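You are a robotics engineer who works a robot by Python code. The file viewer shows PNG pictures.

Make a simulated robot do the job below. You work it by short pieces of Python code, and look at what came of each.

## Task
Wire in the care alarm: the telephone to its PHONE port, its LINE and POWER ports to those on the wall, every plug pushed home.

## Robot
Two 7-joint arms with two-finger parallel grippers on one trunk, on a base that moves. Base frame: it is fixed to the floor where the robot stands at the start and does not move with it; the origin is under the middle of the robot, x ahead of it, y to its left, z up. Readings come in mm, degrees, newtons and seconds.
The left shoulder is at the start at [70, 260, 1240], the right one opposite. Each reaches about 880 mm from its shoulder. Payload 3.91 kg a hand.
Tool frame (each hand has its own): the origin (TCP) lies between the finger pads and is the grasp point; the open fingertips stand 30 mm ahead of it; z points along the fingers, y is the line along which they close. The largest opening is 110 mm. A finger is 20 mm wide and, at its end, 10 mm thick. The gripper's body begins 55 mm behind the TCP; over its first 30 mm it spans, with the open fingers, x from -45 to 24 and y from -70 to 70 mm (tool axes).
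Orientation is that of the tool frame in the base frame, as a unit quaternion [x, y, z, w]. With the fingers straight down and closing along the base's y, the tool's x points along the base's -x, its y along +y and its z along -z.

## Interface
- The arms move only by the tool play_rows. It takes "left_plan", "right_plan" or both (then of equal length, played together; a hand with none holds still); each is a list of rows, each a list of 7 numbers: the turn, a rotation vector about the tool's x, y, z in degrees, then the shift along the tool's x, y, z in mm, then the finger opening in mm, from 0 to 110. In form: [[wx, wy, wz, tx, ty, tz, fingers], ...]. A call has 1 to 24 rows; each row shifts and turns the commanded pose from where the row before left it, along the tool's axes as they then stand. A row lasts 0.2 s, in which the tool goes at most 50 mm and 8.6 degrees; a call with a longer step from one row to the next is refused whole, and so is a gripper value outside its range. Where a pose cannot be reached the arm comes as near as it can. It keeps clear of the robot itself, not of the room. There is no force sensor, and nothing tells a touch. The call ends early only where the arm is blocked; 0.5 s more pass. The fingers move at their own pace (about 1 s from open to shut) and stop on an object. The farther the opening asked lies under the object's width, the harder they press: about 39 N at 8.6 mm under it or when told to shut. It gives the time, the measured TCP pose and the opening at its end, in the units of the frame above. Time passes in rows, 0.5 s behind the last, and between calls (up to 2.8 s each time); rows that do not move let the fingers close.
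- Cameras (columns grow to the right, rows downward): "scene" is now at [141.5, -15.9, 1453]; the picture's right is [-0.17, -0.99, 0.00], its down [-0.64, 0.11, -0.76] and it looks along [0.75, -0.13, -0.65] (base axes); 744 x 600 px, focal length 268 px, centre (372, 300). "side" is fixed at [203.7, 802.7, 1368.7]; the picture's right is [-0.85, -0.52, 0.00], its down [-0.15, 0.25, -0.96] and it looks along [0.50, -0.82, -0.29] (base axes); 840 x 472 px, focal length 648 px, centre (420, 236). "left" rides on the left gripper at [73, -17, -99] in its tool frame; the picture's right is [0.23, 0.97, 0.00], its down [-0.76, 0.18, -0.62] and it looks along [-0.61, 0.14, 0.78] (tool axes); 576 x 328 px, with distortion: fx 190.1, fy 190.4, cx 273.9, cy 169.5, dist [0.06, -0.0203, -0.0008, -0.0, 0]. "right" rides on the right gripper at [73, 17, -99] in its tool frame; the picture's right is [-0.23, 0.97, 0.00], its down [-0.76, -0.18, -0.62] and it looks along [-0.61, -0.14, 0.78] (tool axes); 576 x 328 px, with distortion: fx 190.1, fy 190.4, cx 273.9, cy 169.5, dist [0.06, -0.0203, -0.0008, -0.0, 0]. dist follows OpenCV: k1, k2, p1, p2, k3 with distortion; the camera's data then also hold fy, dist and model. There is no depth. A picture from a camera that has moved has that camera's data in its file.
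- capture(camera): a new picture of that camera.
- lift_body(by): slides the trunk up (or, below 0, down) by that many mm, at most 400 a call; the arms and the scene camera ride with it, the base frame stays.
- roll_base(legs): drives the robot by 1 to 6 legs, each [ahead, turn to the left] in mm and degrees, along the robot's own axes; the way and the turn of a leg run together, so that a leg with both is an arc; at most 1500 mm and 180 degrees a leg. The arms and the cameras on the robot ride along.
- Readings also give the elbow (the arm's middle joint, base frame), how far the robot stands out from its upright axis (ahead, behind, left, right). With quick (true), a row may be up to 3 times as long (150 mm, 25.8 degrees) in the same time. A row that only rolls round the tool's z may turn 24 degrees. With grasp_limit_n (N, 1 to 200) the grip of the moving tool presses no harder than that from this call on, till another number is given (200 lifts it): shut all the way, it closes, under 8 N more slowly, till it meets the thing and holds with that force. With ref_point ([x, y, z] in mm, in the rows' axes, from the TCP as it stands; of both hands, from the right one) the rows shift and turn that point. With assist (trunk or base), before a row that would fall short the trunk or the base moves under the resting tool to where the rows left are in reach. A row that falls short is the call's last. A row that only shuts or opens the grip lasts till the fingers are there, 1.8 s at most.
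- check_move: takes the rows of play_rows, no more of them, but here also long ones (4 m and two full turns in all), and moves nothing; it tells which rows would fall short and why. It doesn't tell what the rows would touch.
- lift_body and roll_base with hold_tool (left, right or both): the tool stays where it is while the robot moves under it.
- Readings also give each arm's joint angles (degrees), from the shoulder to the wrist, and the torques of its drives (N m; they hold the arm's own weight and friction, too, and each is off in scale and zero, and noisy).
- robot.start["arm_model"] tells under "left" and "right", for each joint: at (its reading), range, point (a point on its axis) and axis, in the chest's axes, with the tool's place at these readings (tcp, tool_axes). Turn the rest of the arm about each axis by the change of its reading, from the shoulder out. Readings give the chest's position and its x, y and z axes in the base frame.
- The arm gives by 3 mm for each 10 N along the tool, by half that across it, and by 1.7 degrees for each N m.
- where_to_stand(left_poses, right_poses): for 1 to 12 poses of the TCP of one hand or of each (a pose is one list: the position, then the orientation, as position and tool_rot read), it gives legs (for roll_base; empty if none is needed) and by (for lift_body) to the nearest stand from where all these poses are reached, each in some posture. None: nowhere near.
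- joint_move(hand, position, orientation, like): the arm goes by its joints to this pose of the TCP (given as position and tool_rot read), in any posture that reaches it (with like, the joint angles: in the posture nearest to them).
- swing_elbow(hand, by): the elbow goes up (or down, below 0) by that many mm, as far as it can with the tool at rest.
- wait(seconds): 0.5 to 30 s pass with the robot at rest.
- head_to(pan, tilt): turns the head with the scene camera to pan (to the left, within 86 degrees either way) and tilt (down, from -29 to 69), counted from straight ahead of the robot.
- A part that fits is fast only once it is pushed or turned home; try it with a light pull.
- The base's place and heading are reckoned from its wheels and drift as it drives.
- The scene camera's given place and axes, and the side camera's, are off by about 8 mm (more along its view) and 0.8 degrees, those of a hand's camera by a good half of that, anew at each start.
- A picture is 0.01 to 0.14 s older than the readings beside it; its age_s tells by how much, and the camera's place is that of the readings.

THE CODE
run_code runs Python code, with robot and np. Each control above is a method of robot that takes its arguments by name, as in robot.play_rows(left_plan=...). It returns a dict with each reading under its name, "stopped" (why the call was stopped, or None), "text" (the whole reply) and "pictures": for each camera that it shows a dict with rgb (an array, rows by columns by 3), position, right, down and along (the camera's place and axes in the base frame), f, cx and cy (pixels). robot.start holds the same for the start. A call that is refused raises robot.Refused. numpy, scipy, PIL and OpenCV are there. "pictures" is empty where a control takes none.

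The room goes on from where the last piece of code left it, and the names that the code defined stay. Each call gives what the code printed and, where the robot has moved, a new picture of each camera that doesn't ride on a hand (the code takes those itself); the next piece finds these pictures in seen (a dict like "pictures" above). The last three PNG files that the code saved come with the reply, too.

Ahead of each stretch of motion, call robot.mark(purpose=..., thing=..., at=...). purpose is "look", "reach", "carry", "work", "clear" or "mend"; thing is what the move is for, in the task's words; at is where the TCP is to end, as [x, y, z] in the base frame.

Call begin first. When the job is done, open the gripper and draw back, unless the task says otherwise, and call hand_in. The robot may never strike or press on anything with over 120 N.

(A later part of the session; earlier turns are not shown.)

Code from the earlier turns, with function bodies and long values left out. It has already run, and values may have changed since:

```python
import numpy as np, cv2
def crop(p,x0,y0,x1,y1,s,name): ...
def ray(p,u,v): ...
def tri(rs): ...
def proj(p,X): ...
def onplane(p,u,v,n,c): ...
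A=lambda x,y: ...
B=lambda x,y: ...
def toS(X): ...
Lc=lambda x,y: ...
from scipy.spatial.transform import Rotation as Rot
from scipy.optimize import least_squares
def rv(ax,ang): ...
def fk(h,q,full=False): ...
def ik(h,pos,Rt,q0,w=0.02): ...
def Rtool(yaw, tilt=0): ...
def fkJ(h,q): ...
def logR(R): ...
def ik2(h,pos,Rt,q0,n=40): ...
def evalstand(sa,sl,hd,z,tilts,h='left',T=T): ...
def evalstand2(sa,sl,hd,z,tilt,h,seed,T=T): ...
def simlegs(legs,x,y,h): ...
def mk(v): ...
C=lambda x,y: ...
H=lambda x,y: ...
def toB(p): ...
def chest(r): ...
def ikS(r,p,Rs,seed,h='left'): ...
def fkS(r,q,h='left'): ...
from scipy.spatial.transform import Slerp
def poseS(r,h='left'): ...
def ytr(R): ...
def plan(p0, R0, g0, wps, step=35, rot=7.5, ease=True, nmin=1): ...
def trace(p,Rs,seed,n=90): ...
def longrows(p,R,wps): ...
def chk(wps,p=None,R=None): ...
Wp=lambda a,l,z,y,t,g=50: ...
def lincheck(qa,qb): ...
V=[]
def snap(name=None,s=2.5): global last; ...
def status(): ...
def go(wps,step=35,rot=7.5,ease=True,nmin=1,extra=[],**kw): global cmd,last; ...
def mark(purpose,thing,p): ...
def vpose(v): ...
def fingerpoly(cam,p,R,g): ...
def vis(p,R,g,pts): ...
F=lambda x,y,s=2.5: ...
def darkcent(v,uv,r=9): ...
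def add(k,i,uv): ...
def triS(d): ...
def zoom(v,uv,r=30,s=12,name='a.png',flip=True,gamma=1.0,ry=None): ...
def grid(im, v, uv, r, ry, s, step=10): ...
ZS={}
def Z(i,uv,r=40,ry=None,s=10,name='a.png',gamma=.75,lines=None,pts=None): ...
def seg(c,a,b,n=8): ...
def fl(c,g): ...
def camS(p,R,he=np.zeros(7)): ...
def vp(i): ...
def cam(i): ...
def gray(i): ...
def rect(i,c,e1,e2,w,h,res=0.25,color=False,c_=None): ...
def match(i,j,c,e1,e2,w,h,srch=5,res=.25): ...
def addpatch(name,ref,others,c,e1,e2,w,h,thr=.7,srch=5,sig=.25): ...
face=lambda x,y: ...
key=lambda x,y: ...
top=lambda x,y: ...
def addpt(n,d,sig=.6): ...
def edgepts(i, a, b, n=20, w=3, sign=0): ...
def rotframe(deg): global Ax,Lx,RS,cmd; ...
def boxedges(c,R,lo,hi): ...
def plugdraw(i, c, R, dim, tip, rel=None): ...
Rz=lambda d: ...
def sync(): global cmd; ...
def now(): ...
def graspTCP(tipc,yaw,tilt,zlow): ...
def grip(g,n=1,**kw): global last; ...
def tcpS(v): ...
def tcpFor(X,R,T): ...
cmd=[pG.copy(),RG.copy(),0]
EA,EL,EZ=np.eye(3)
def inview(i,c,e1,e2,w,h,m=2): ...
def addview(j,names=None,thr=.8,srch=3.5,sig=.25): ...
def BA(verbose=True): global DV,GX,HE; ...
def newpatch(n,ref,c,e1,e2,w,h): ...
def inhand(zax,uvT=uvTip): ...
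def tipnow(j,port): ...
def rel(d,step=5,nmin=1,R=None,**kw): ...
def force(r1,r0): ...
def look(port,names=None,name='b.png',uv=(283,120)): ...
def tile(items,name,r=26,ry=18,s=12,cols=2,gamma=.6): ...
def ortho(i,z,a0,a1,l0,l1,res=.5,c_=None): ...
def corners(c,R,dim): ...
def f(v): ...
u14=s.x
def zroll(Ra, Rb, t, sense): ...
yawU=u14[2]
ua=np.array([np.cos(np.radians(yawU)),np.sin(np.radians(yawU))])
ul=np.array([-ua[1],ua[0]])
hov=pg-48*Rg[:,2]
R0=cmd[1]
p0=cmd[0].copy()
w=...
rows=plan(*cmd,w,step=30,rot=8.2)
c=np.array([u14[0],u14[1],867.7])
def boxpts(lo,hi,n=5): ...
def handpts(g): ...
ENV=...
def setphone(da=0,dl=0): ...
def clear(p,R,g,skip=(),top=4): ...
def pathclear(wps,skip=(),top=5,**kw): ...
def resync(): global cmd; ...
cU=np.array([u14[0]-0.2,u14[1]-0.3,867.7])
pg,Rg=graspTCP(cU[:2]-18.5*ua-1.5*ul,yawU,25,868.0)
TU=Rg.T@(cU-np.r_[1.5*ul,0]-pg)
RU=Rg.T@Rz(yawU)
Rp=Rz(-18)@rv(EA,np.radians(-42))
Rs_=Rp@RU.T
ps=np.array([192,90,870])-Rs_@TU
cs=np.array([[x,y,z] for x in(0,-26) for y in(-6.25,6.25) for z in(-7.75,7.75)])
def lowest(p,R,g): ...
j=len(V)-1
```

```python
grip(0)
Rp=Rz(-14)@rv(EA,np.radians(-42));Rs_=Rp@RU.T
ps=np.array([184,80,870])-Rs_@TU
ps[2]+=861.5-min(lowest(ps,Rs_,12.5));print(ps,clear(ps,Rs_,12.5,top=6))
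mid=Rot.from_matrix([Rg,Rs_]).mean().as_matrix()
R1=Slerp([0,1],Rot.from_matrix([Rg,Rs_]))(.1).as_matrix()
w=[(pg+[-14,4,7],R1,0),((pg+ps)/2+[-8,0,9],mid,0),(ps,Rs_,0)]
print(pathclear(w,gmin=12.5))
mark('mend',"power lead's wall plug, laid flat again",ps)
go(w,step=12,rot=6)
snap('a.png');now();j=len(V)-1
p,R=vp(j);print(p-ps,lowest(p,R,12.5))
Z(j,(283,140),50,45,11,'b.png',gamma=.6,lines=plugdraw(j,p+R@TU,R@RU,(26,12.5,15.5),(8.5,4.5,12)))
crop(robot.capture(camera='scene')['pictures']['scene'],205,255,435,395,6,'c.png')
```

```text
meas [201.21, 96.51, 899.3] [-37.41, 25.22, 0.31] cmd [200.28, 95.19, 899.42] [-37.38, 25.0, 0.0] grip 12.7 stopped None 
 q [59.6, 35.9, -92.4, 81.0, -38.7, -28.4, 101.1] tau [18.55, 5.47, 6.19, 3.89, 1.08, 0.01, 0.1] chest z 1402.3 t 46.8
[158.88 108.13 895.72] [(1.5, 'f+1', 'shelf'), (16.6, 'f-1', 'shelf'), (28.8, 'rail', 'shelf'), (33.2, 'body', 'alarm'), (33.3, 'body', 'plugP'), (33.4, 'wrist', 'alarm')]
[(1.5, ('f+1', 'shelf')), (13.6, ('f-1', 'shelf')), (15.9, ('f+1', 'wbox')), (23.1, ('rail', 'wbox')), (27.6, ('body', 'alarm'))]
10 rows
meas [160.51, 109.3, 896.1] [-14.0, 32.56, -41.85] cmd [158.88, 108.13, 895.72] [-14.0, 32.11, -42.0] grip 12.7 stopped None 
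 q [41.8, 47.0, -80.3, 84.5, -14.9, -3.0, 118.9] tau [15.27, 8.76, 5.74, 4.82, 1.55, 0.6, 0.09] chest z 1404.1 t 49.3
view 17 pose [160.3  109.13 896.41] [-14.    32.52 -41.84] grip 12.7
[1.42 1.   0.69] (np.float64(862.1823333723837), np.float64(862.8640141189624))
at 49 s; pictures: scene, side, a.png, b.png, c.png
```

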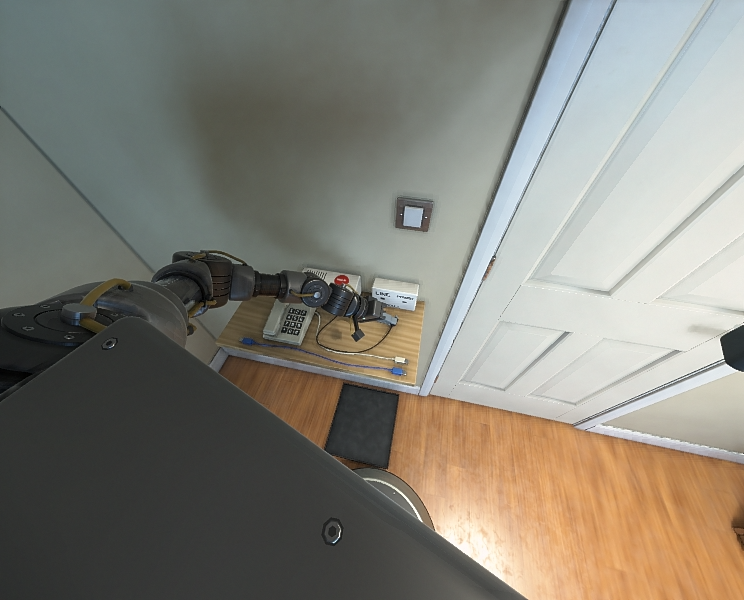

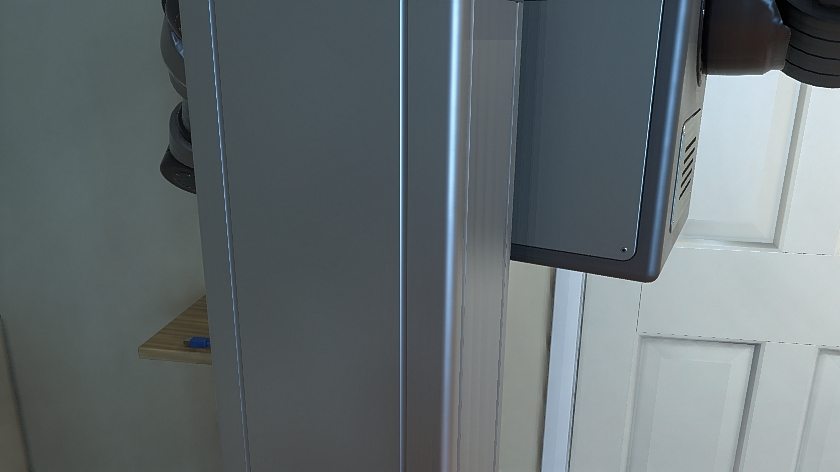

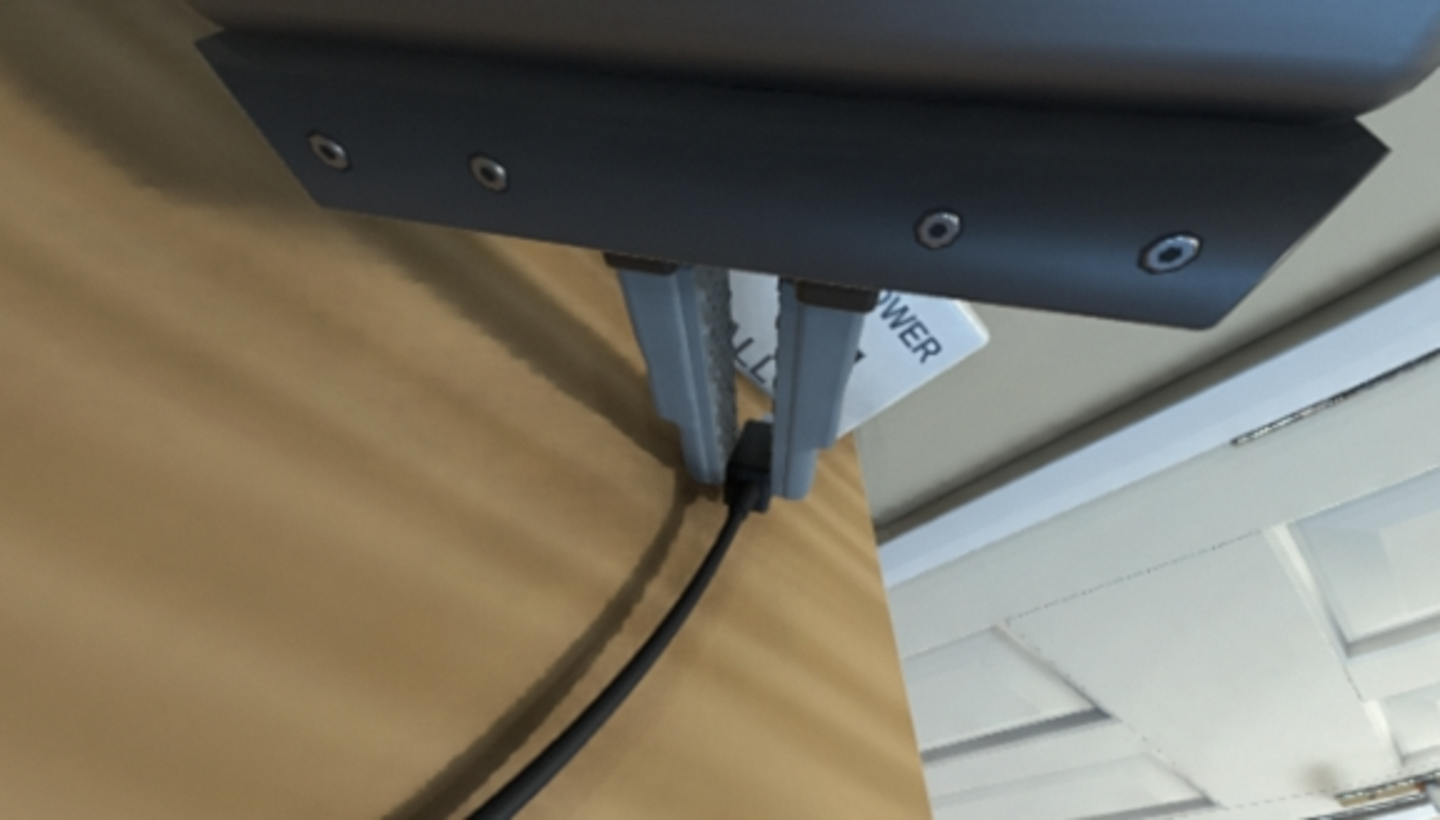

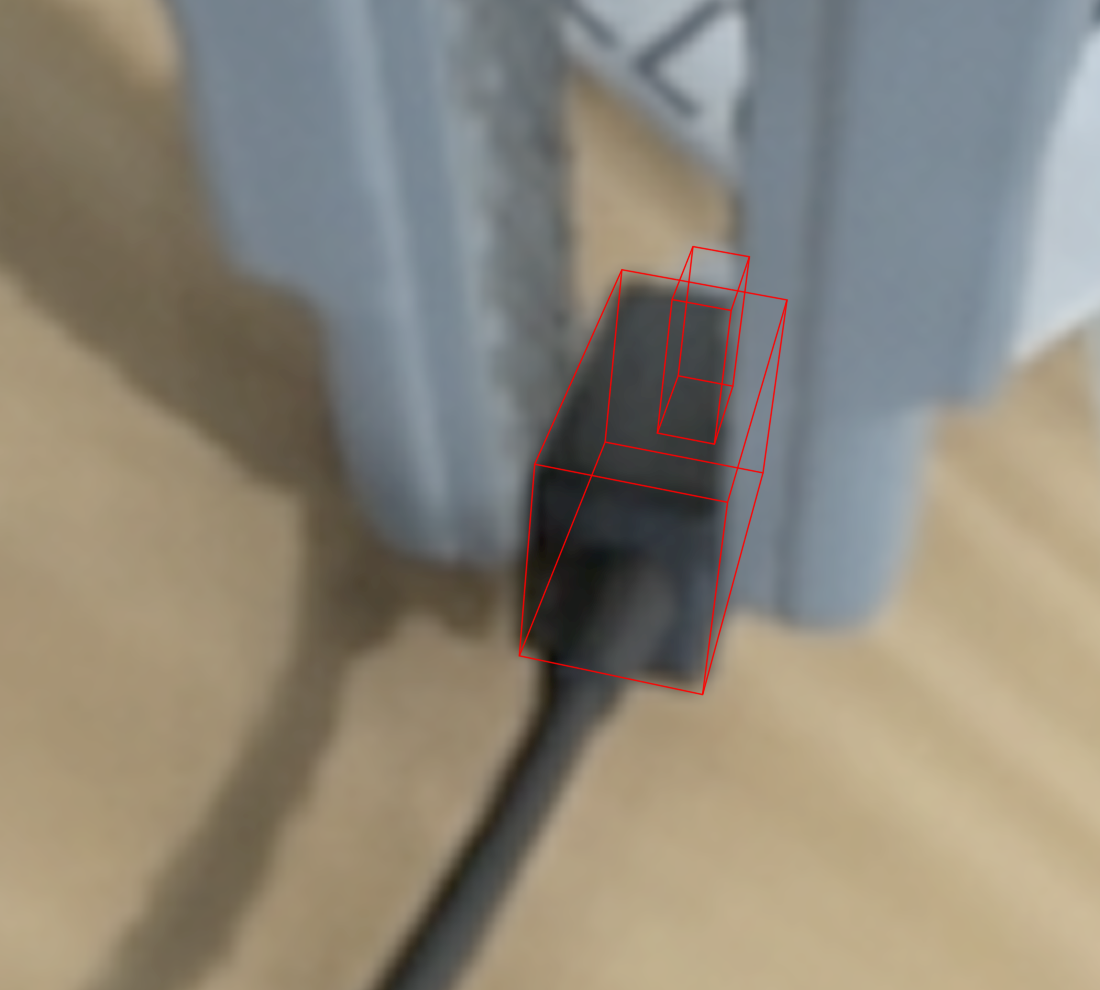

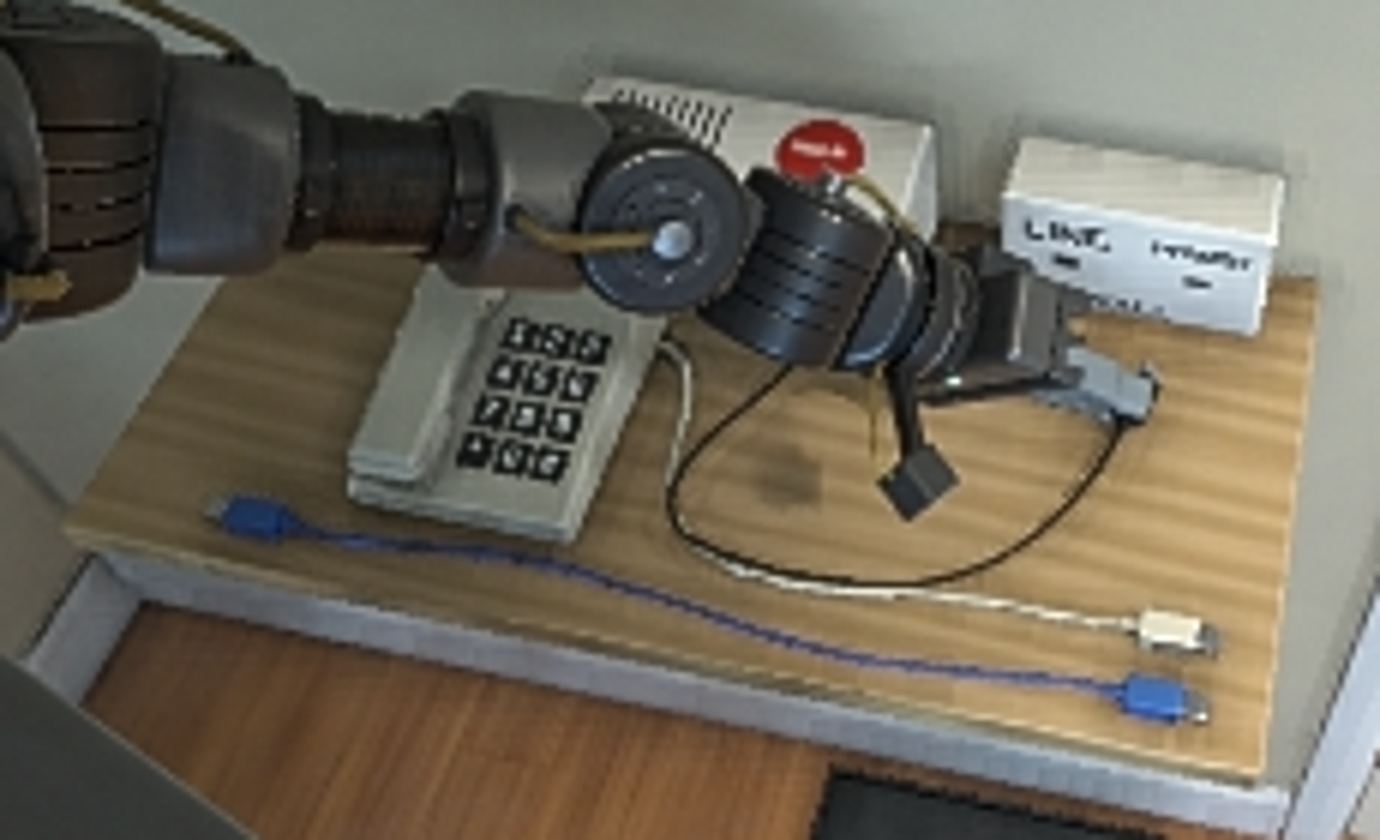

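```python
resync()
p0,R0=cmd[0].copy(),cmd[1].copy()
p1=p0+[0,0,-1.3]-R0[:,1]*4.5
rows=longrows(p0,R0,[(p0+[0,0,-1.3],R0,0),(p1,R0,22),(p1,R0,22),(p1-R0[:,2]*6,R0,22),(p1-R0[:,2]*16,R0,24)])
last=robot.play_rows(left_plan=rows);cmd=[p1-R0[:,2]*16,R0,24];status()
snap('a.png');now();j=len(V)-1
Z(j,(283,125),60,50,10,'b.png',gamma=.6)
crop(robot.capture(camera='scene')['pictures']['scene'],205,255,435,395,6,'c.png')
```

```text
meas [155.33, 116.03, 908.5] [-13.95, 32.41, -41.78] cmd [155.16, 116.89, 908.88] [-14.0, 32.52, -41.84] grip 23.8 stopped None 
 q [41.8, 49.3, -79.6, 88.0, -15.7, -4.2, 119.6] tau [14.21, 9.74, 6.12, 4.53, 1.63, 0.52, 0.03] chest z 1404.1 t 50.9
view 18 pose [155.26 116.61 908.82] [-14.02  32.49 -41.81] grip 23.8
at 51 s; pictures: scene, side, a.png, b.png, c.png
```

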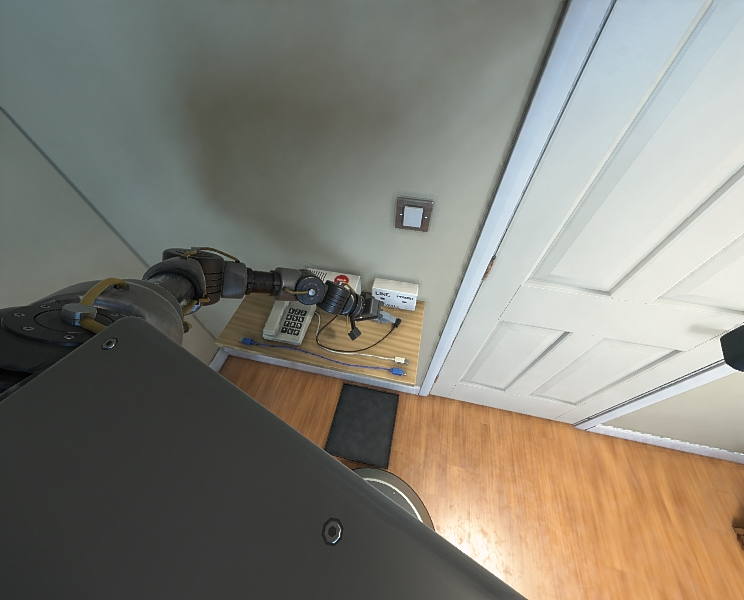

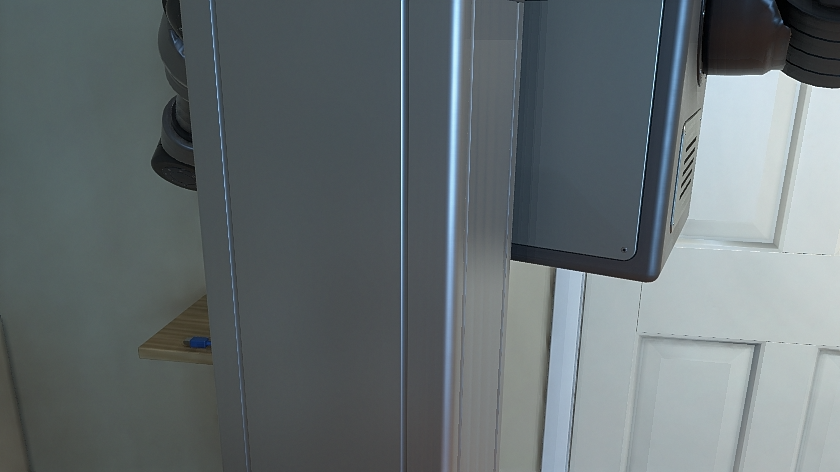

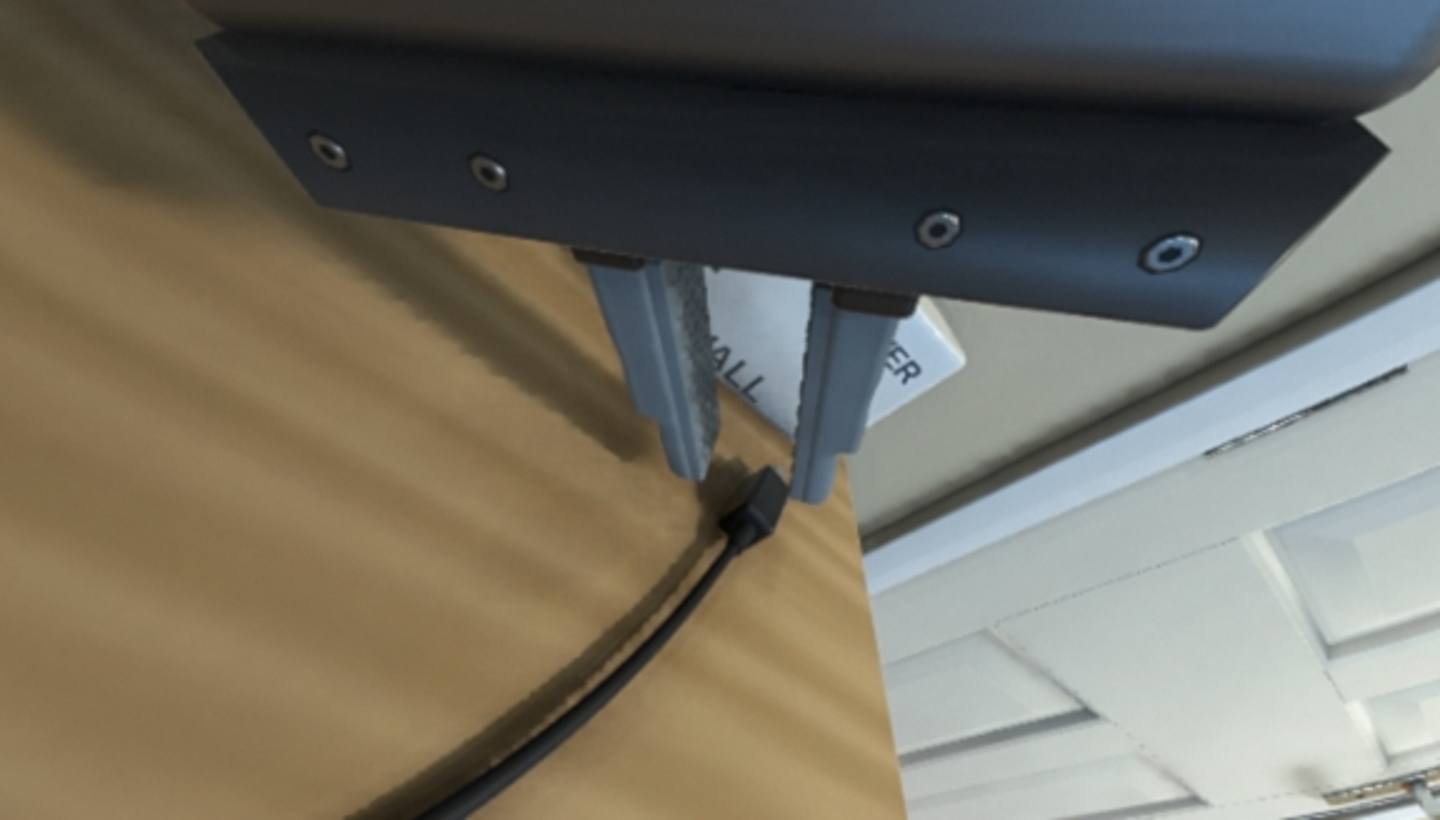

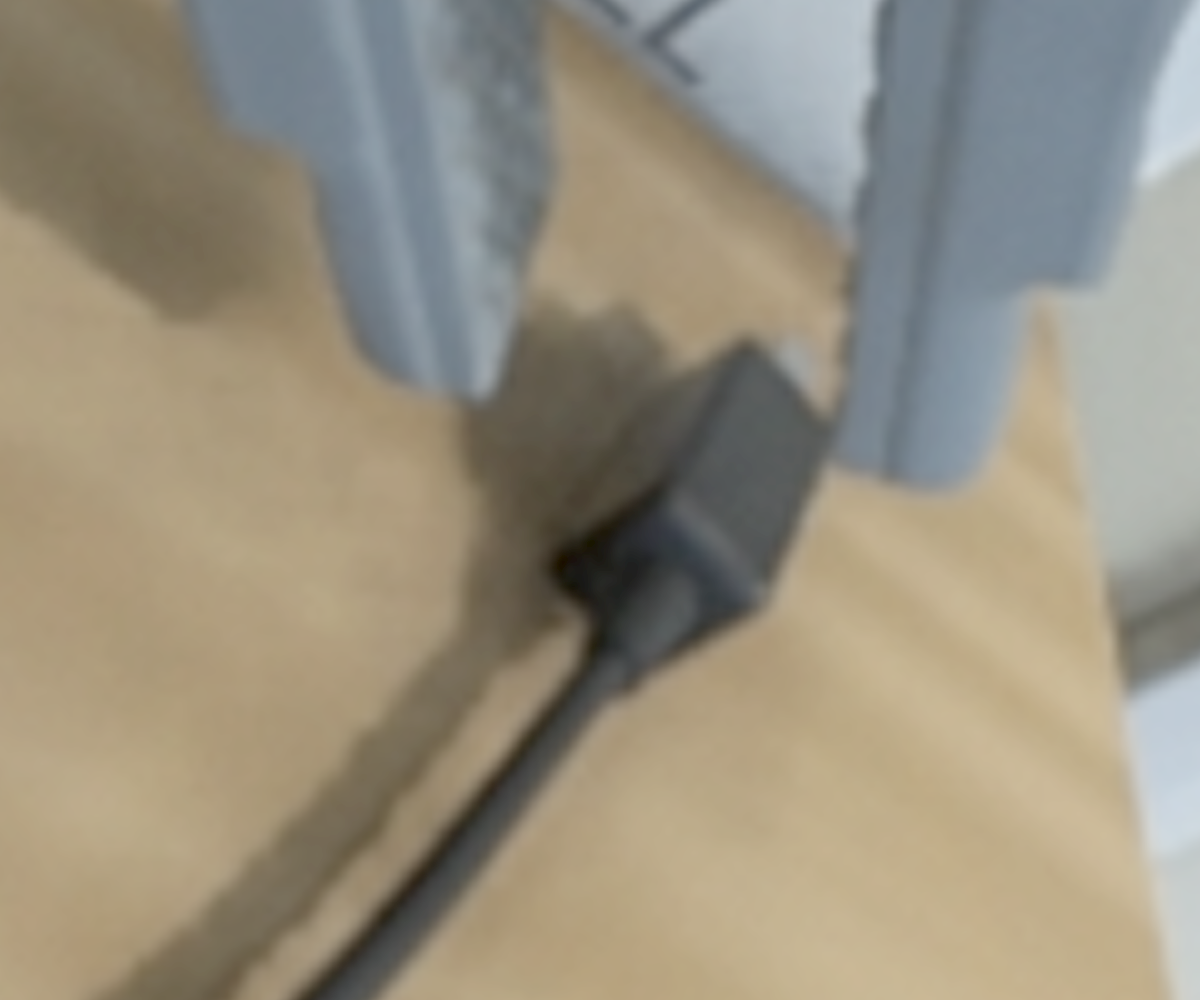

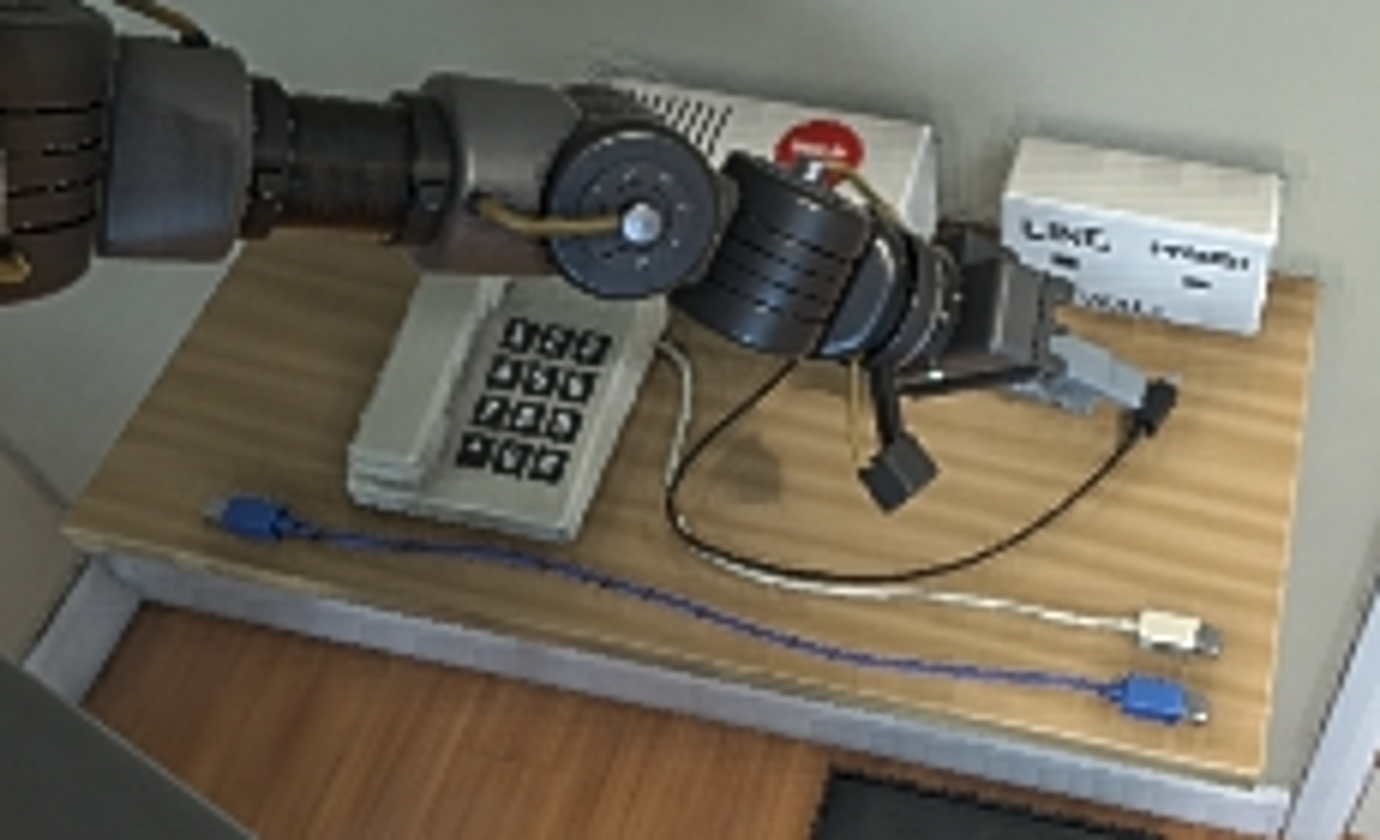

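```python
zb_=ZS['b']
PP=[((0,1,1),zb_(747,338)),((0,-1,1),zb_(836,432)),((-1,-1,1),zb_(768,604)),((-1,1,1),zb_(662,490)),((-1,1,-1),zb_(548,570))]
for W_,H_ in[(12,15),(15,12)]:
    def f(v):
        cf=corners(np.array([v[0],v[1],860+v[3]+H_/2]),Rz(v[2]),(25.5,W_,H_))
        return np.r_[np.concatenate([proj(cam(18),cf(*k))[0]-uv for k,uv in PP]),v[3]/.7]
    s=least_squares(f,[185,70,-25,0]);print(W_,H_,s.x,s.cost)
    if W_==12: u18=s.x
cU=np.array([u18[0],u18[1],867.7]);yawU=u18[2]
Z(18,(283,125),60,50,10,'b.png',gamma=.6,lines=plugdraw(18,cU,Rz(yawU),(26,12.7,15.5),(8.5,4.5,12)))
```

```text
12 15 [184.58  69.46 -20.51  -0.06] 0.8625459894089621
15 12 [187.68  67.46 -17.95  -0.05] 6.463020961599386
at 51 s; pictures: b.png
```

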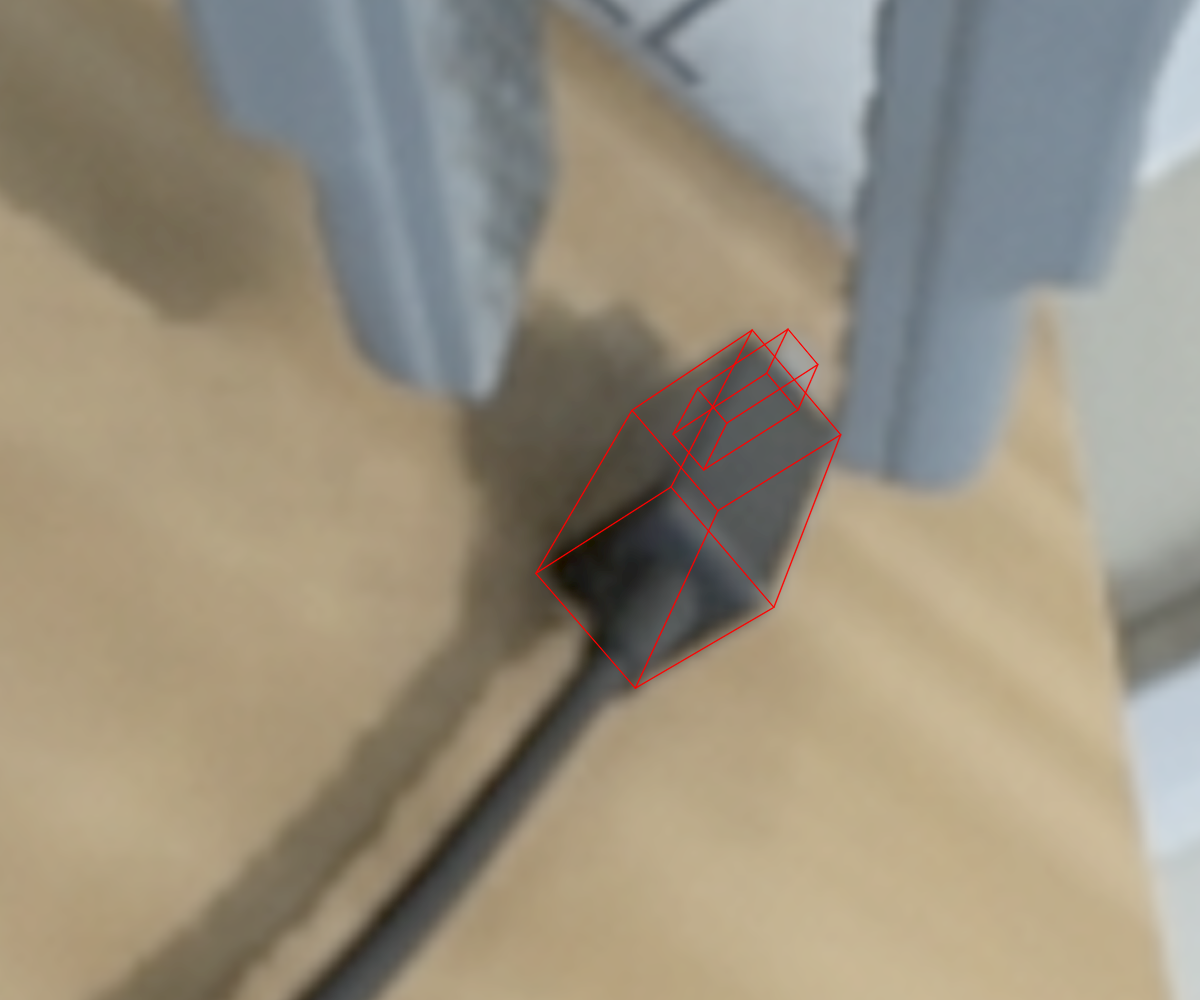

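```python
resync()
ua=np.array([np.cos(np.radians(yawU)),np.sin(np.radians(yawU))]);ul=np.array([-ua[1],ua[0]])
pt,Rt_=graspTCP(cU[:2]-5.6*ua+(25-10.5)*ul,yawU,20,872.3)
print(pt,clear(pt,Rt_,50),clear(pt+np.r_[30*ul,0],Rt_,50))
sl=Slerp([0,1],Rot.from_matrix([cmd[1],Rt_]))
w=[((cmd[0]+pt)/2+[0,0,15],sl(.45).as_matrix(),40),(pt+[0,0,10],sl(.92).as_matrix(),50),(pt,Rt_,50)]
ENV['usb']=([158,62,860],[186,86,876])
print(pathclear(w));del ENV['usb']
go(w,step=12,rot=7)
snap('a.png');now();j=len(V)-1;addview(j);BA(False);addview(j);BA(False)
print(vp(j)[0]-pt)
Z(j,(275,130),60,50,10,'b.png',gamma=.6,lines=plugdraw(j,cU,Rz(yawU),(26,12.7,15.5),(8.5,4.5,12)))
```

```text
[174.81  88.6  903.91] [(12.3, 'f+1', 'shelf'), (12.3, 'f-1', 'shelf'), (28.1, 'f+1', 'wbox'), (40.3, 'box', 'wbox')] [(12.3, 'f+1', 'shelf'), (12.3, 'f-1', 'shelf'), (17.6, 'f+1', 'wbox'), (33.4, 'rail', 'wbox')]
[(-2.9, ('f-1', 'usb')), (12.3, ('f+1', 'shelf')), (12.3, ('f-1', 'shelf')), (18.9, ('f+1', 'usb')), (28.1, ('f+1', 'wbox'))]
8 rows
meas [173.92, 87.13, 904.0] [-20.75, 19.7, -0.1] cmd [174.81, 88.6, 903.91] [-20.51, 20.0, 0.0] grip 50.2 stopped None 
 q [59.8, 31.7, -89.4, 82.7, -53.1, -36.0, 126.3] tau [19.28, 4.24, 5.52, 4.12, 0.87, -0.03, 0.09] chest z 1404.2 t 53.2
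view 19 pose [173.8   87.23 903.6 ] [-20.72  19.71  -0.09] grip 50.2
19 WPOWER:0.96[1.0, 0.3]
19 WPOWER:0.96[0.3, 0.2]
[-0.92 -1.   -0.33]
at 53 s; pictures: scene, side, a.png, b.png
```

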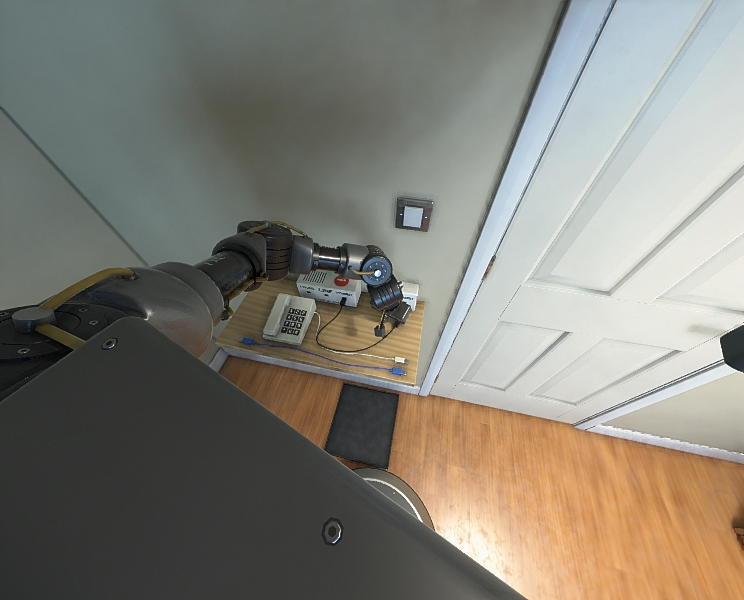

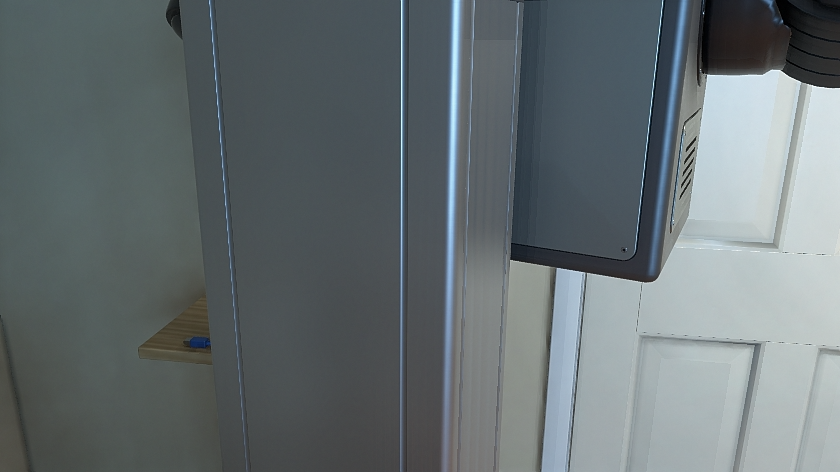

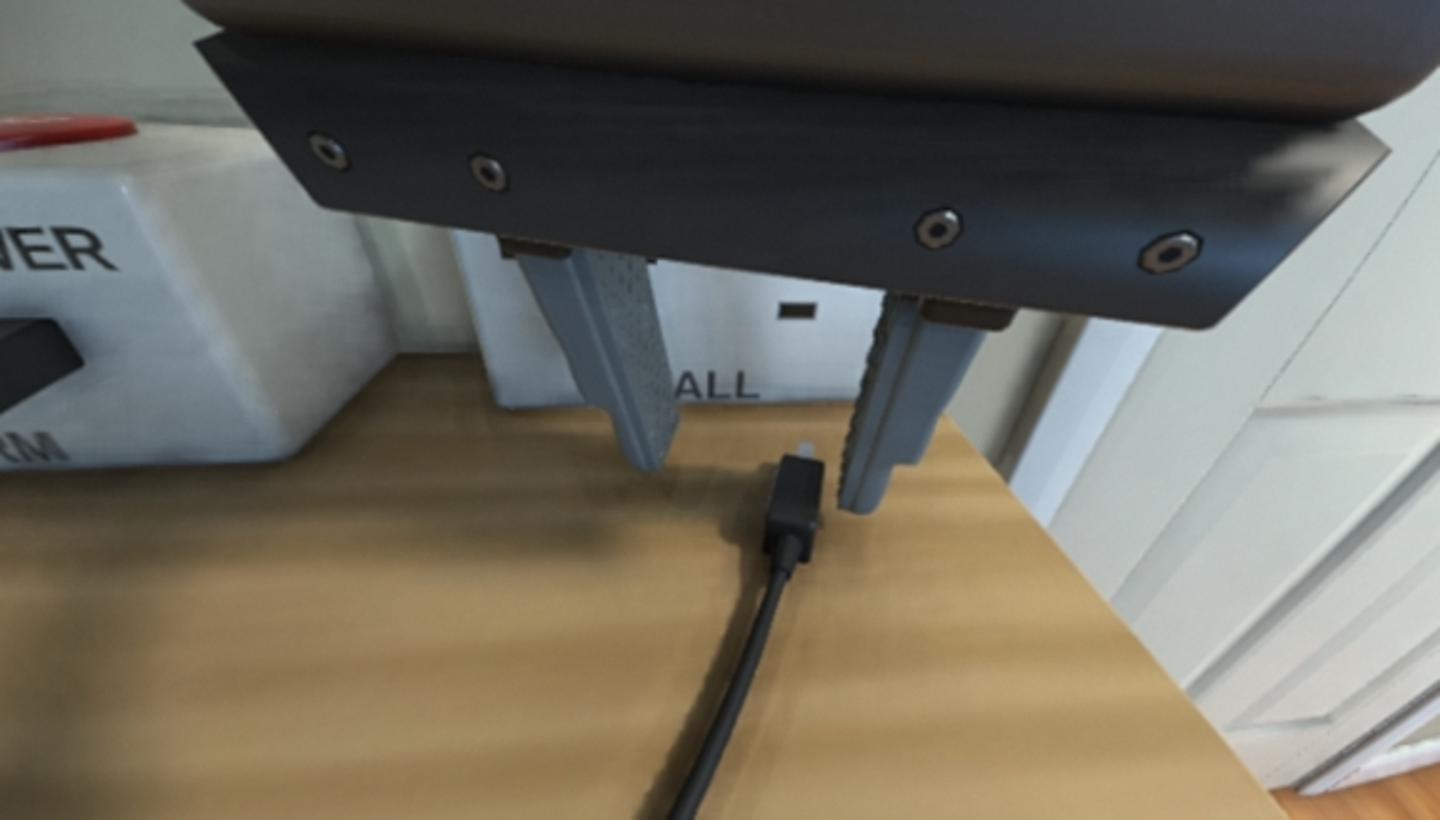

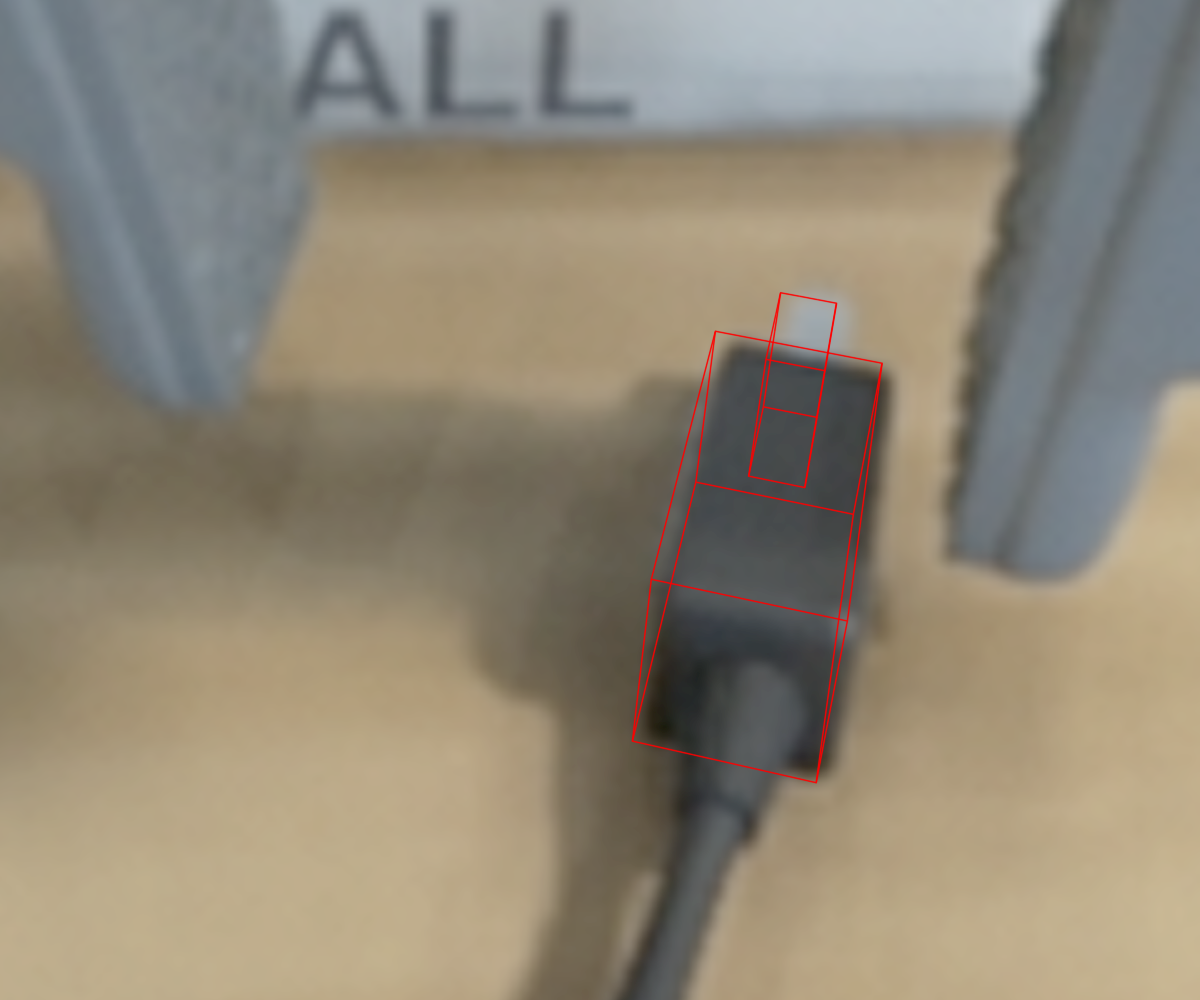

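```python
resync();pa=cmd[0].copy();Ra=cmd[1].copy()
def arc(th):
    t=np.radians(th);return pa+np.r_[ul*(4.6+12.7-12.7*np.cos(t)+12*np.sin(t)),12.7*np.sin(t)+12*np.cos(t)-12]
def rowsto(ps,g):
    global last,cmd
    rows=longrows(cmd[0],cmd[1],[(p,cmd[1],g) for p in ps]);last=robot.play_rows(left_plan=rows);cmd=[np.array(ps[-1],float),cmd[1],g];status()
rowsto([arc(t) for t in(0,12,24,36,48)],50)
snap();now();j=len(V)-1
Z(j,(275,130),60,50,10,'b.png',gamma=.6)
```

```text
meas [180.43, 103.49, 909.6] [-20.7, 19.71, -0.28] cmd [180.09, 104.19, 909.04] [-20.7, 19.7, -0.09] grip 50.2 stopped None 
 q [60.0, 34.1, -88.8, 83.8, -53.2, -35.1, 125.2] tau [18.84, 4.43, 6.51, 3.76, 0.76, 0.0, 0.07] chest z 1404.2 t 54.5
view 20 pose [180.25 104.53 909.62] [-20.64  19.74  -0.24] grip 50.2
at 55 s; pictures: scene, side, b.png
```

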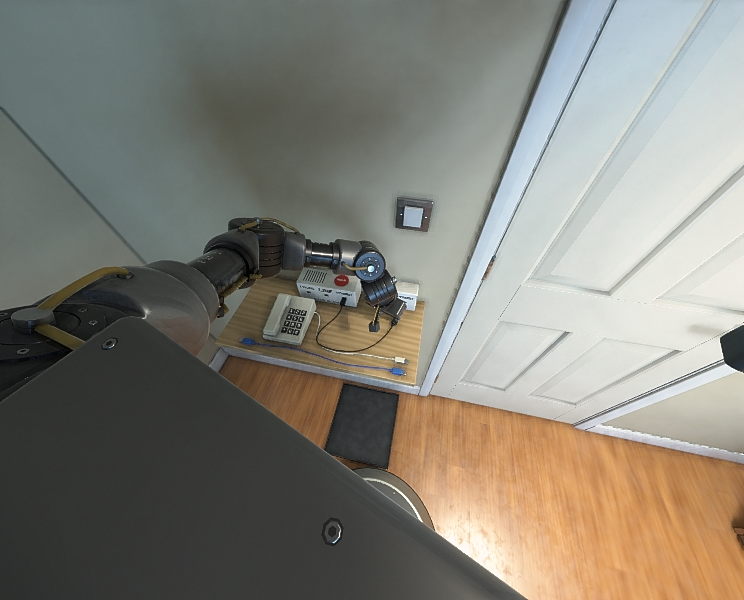

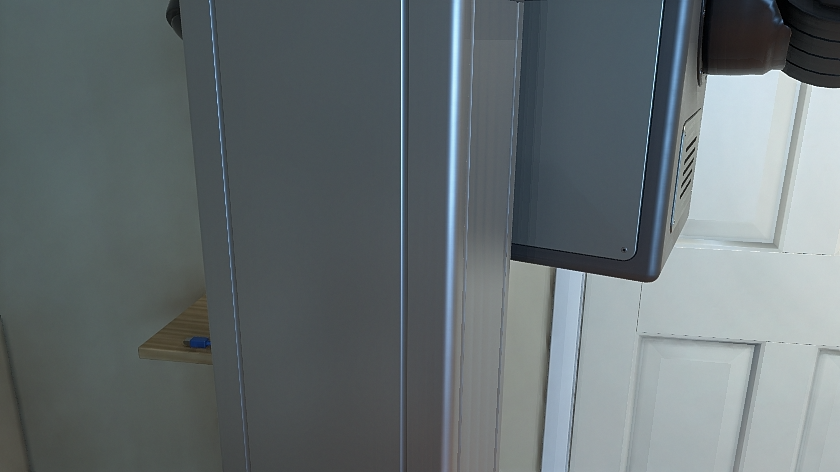

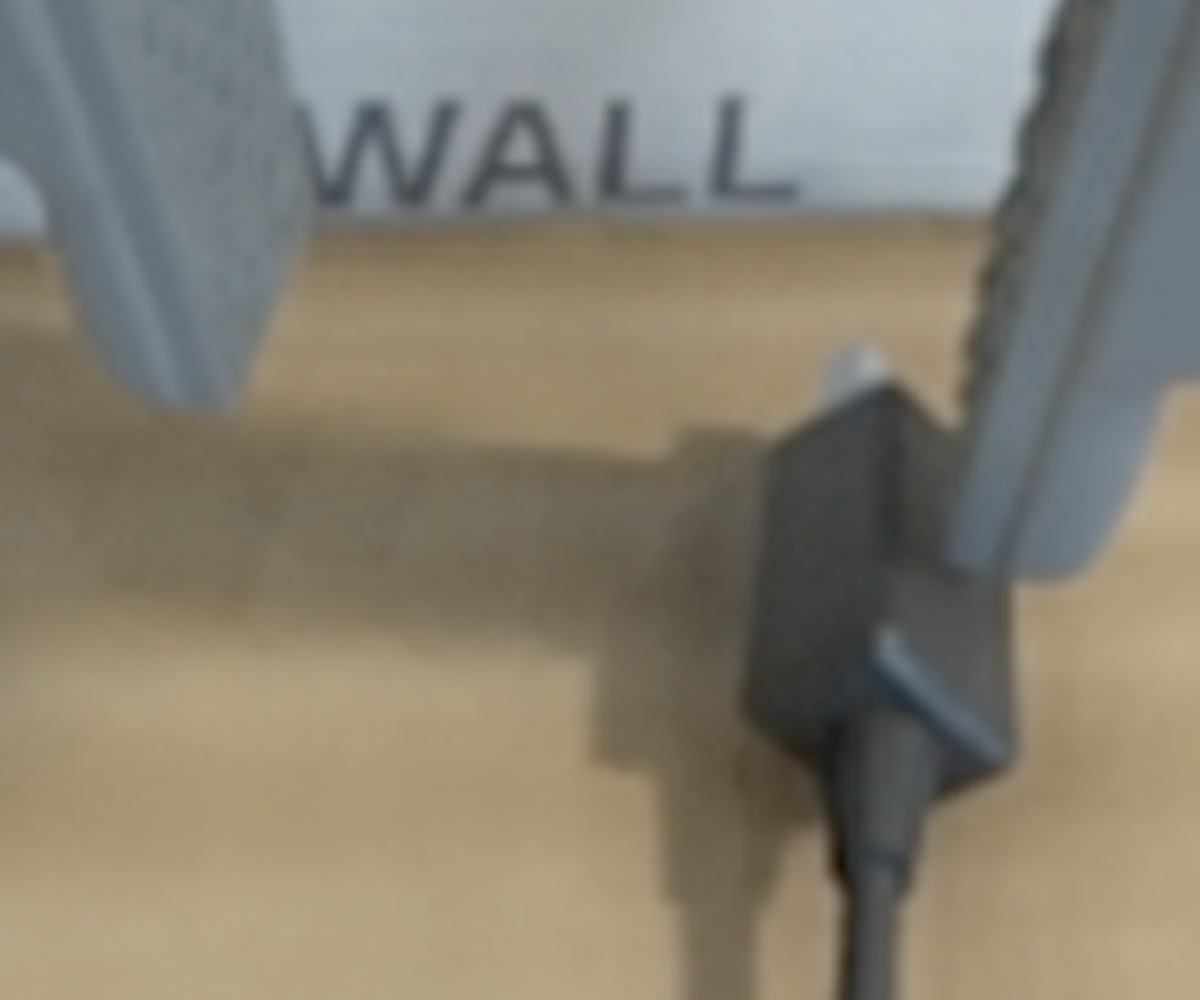

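```python
rowsto([arc(t)+[0,0,-.5] for t in(58,68,78,86)],50)
snap('a.png');now();j=len(V)-1
Z(j,(275,130),60,50,10,'b.png',gamma=.6)
```

```text
meas [185.13, 114.12, 905.7] [-20.84, 19.63, -0.17] cmd [183.83, 114.18, 904.58] [-20.7, 19.7, -0.09] grip 50.2 stopped None 
 q [59.6, 35.0, -88.9, 83.3, -52.0, -34.5, 123.6] tau [18.4, 5.59, 5.75, 3.61, 0.97, -0.04, -0.02] chest z 1404.2 t 55.8
view 21 pose [184.76 113.83 906.09] [-20.77  19.67  -0.16] grip 50.2
at 56 s; pictures: scene, side, a.png, b.png
```

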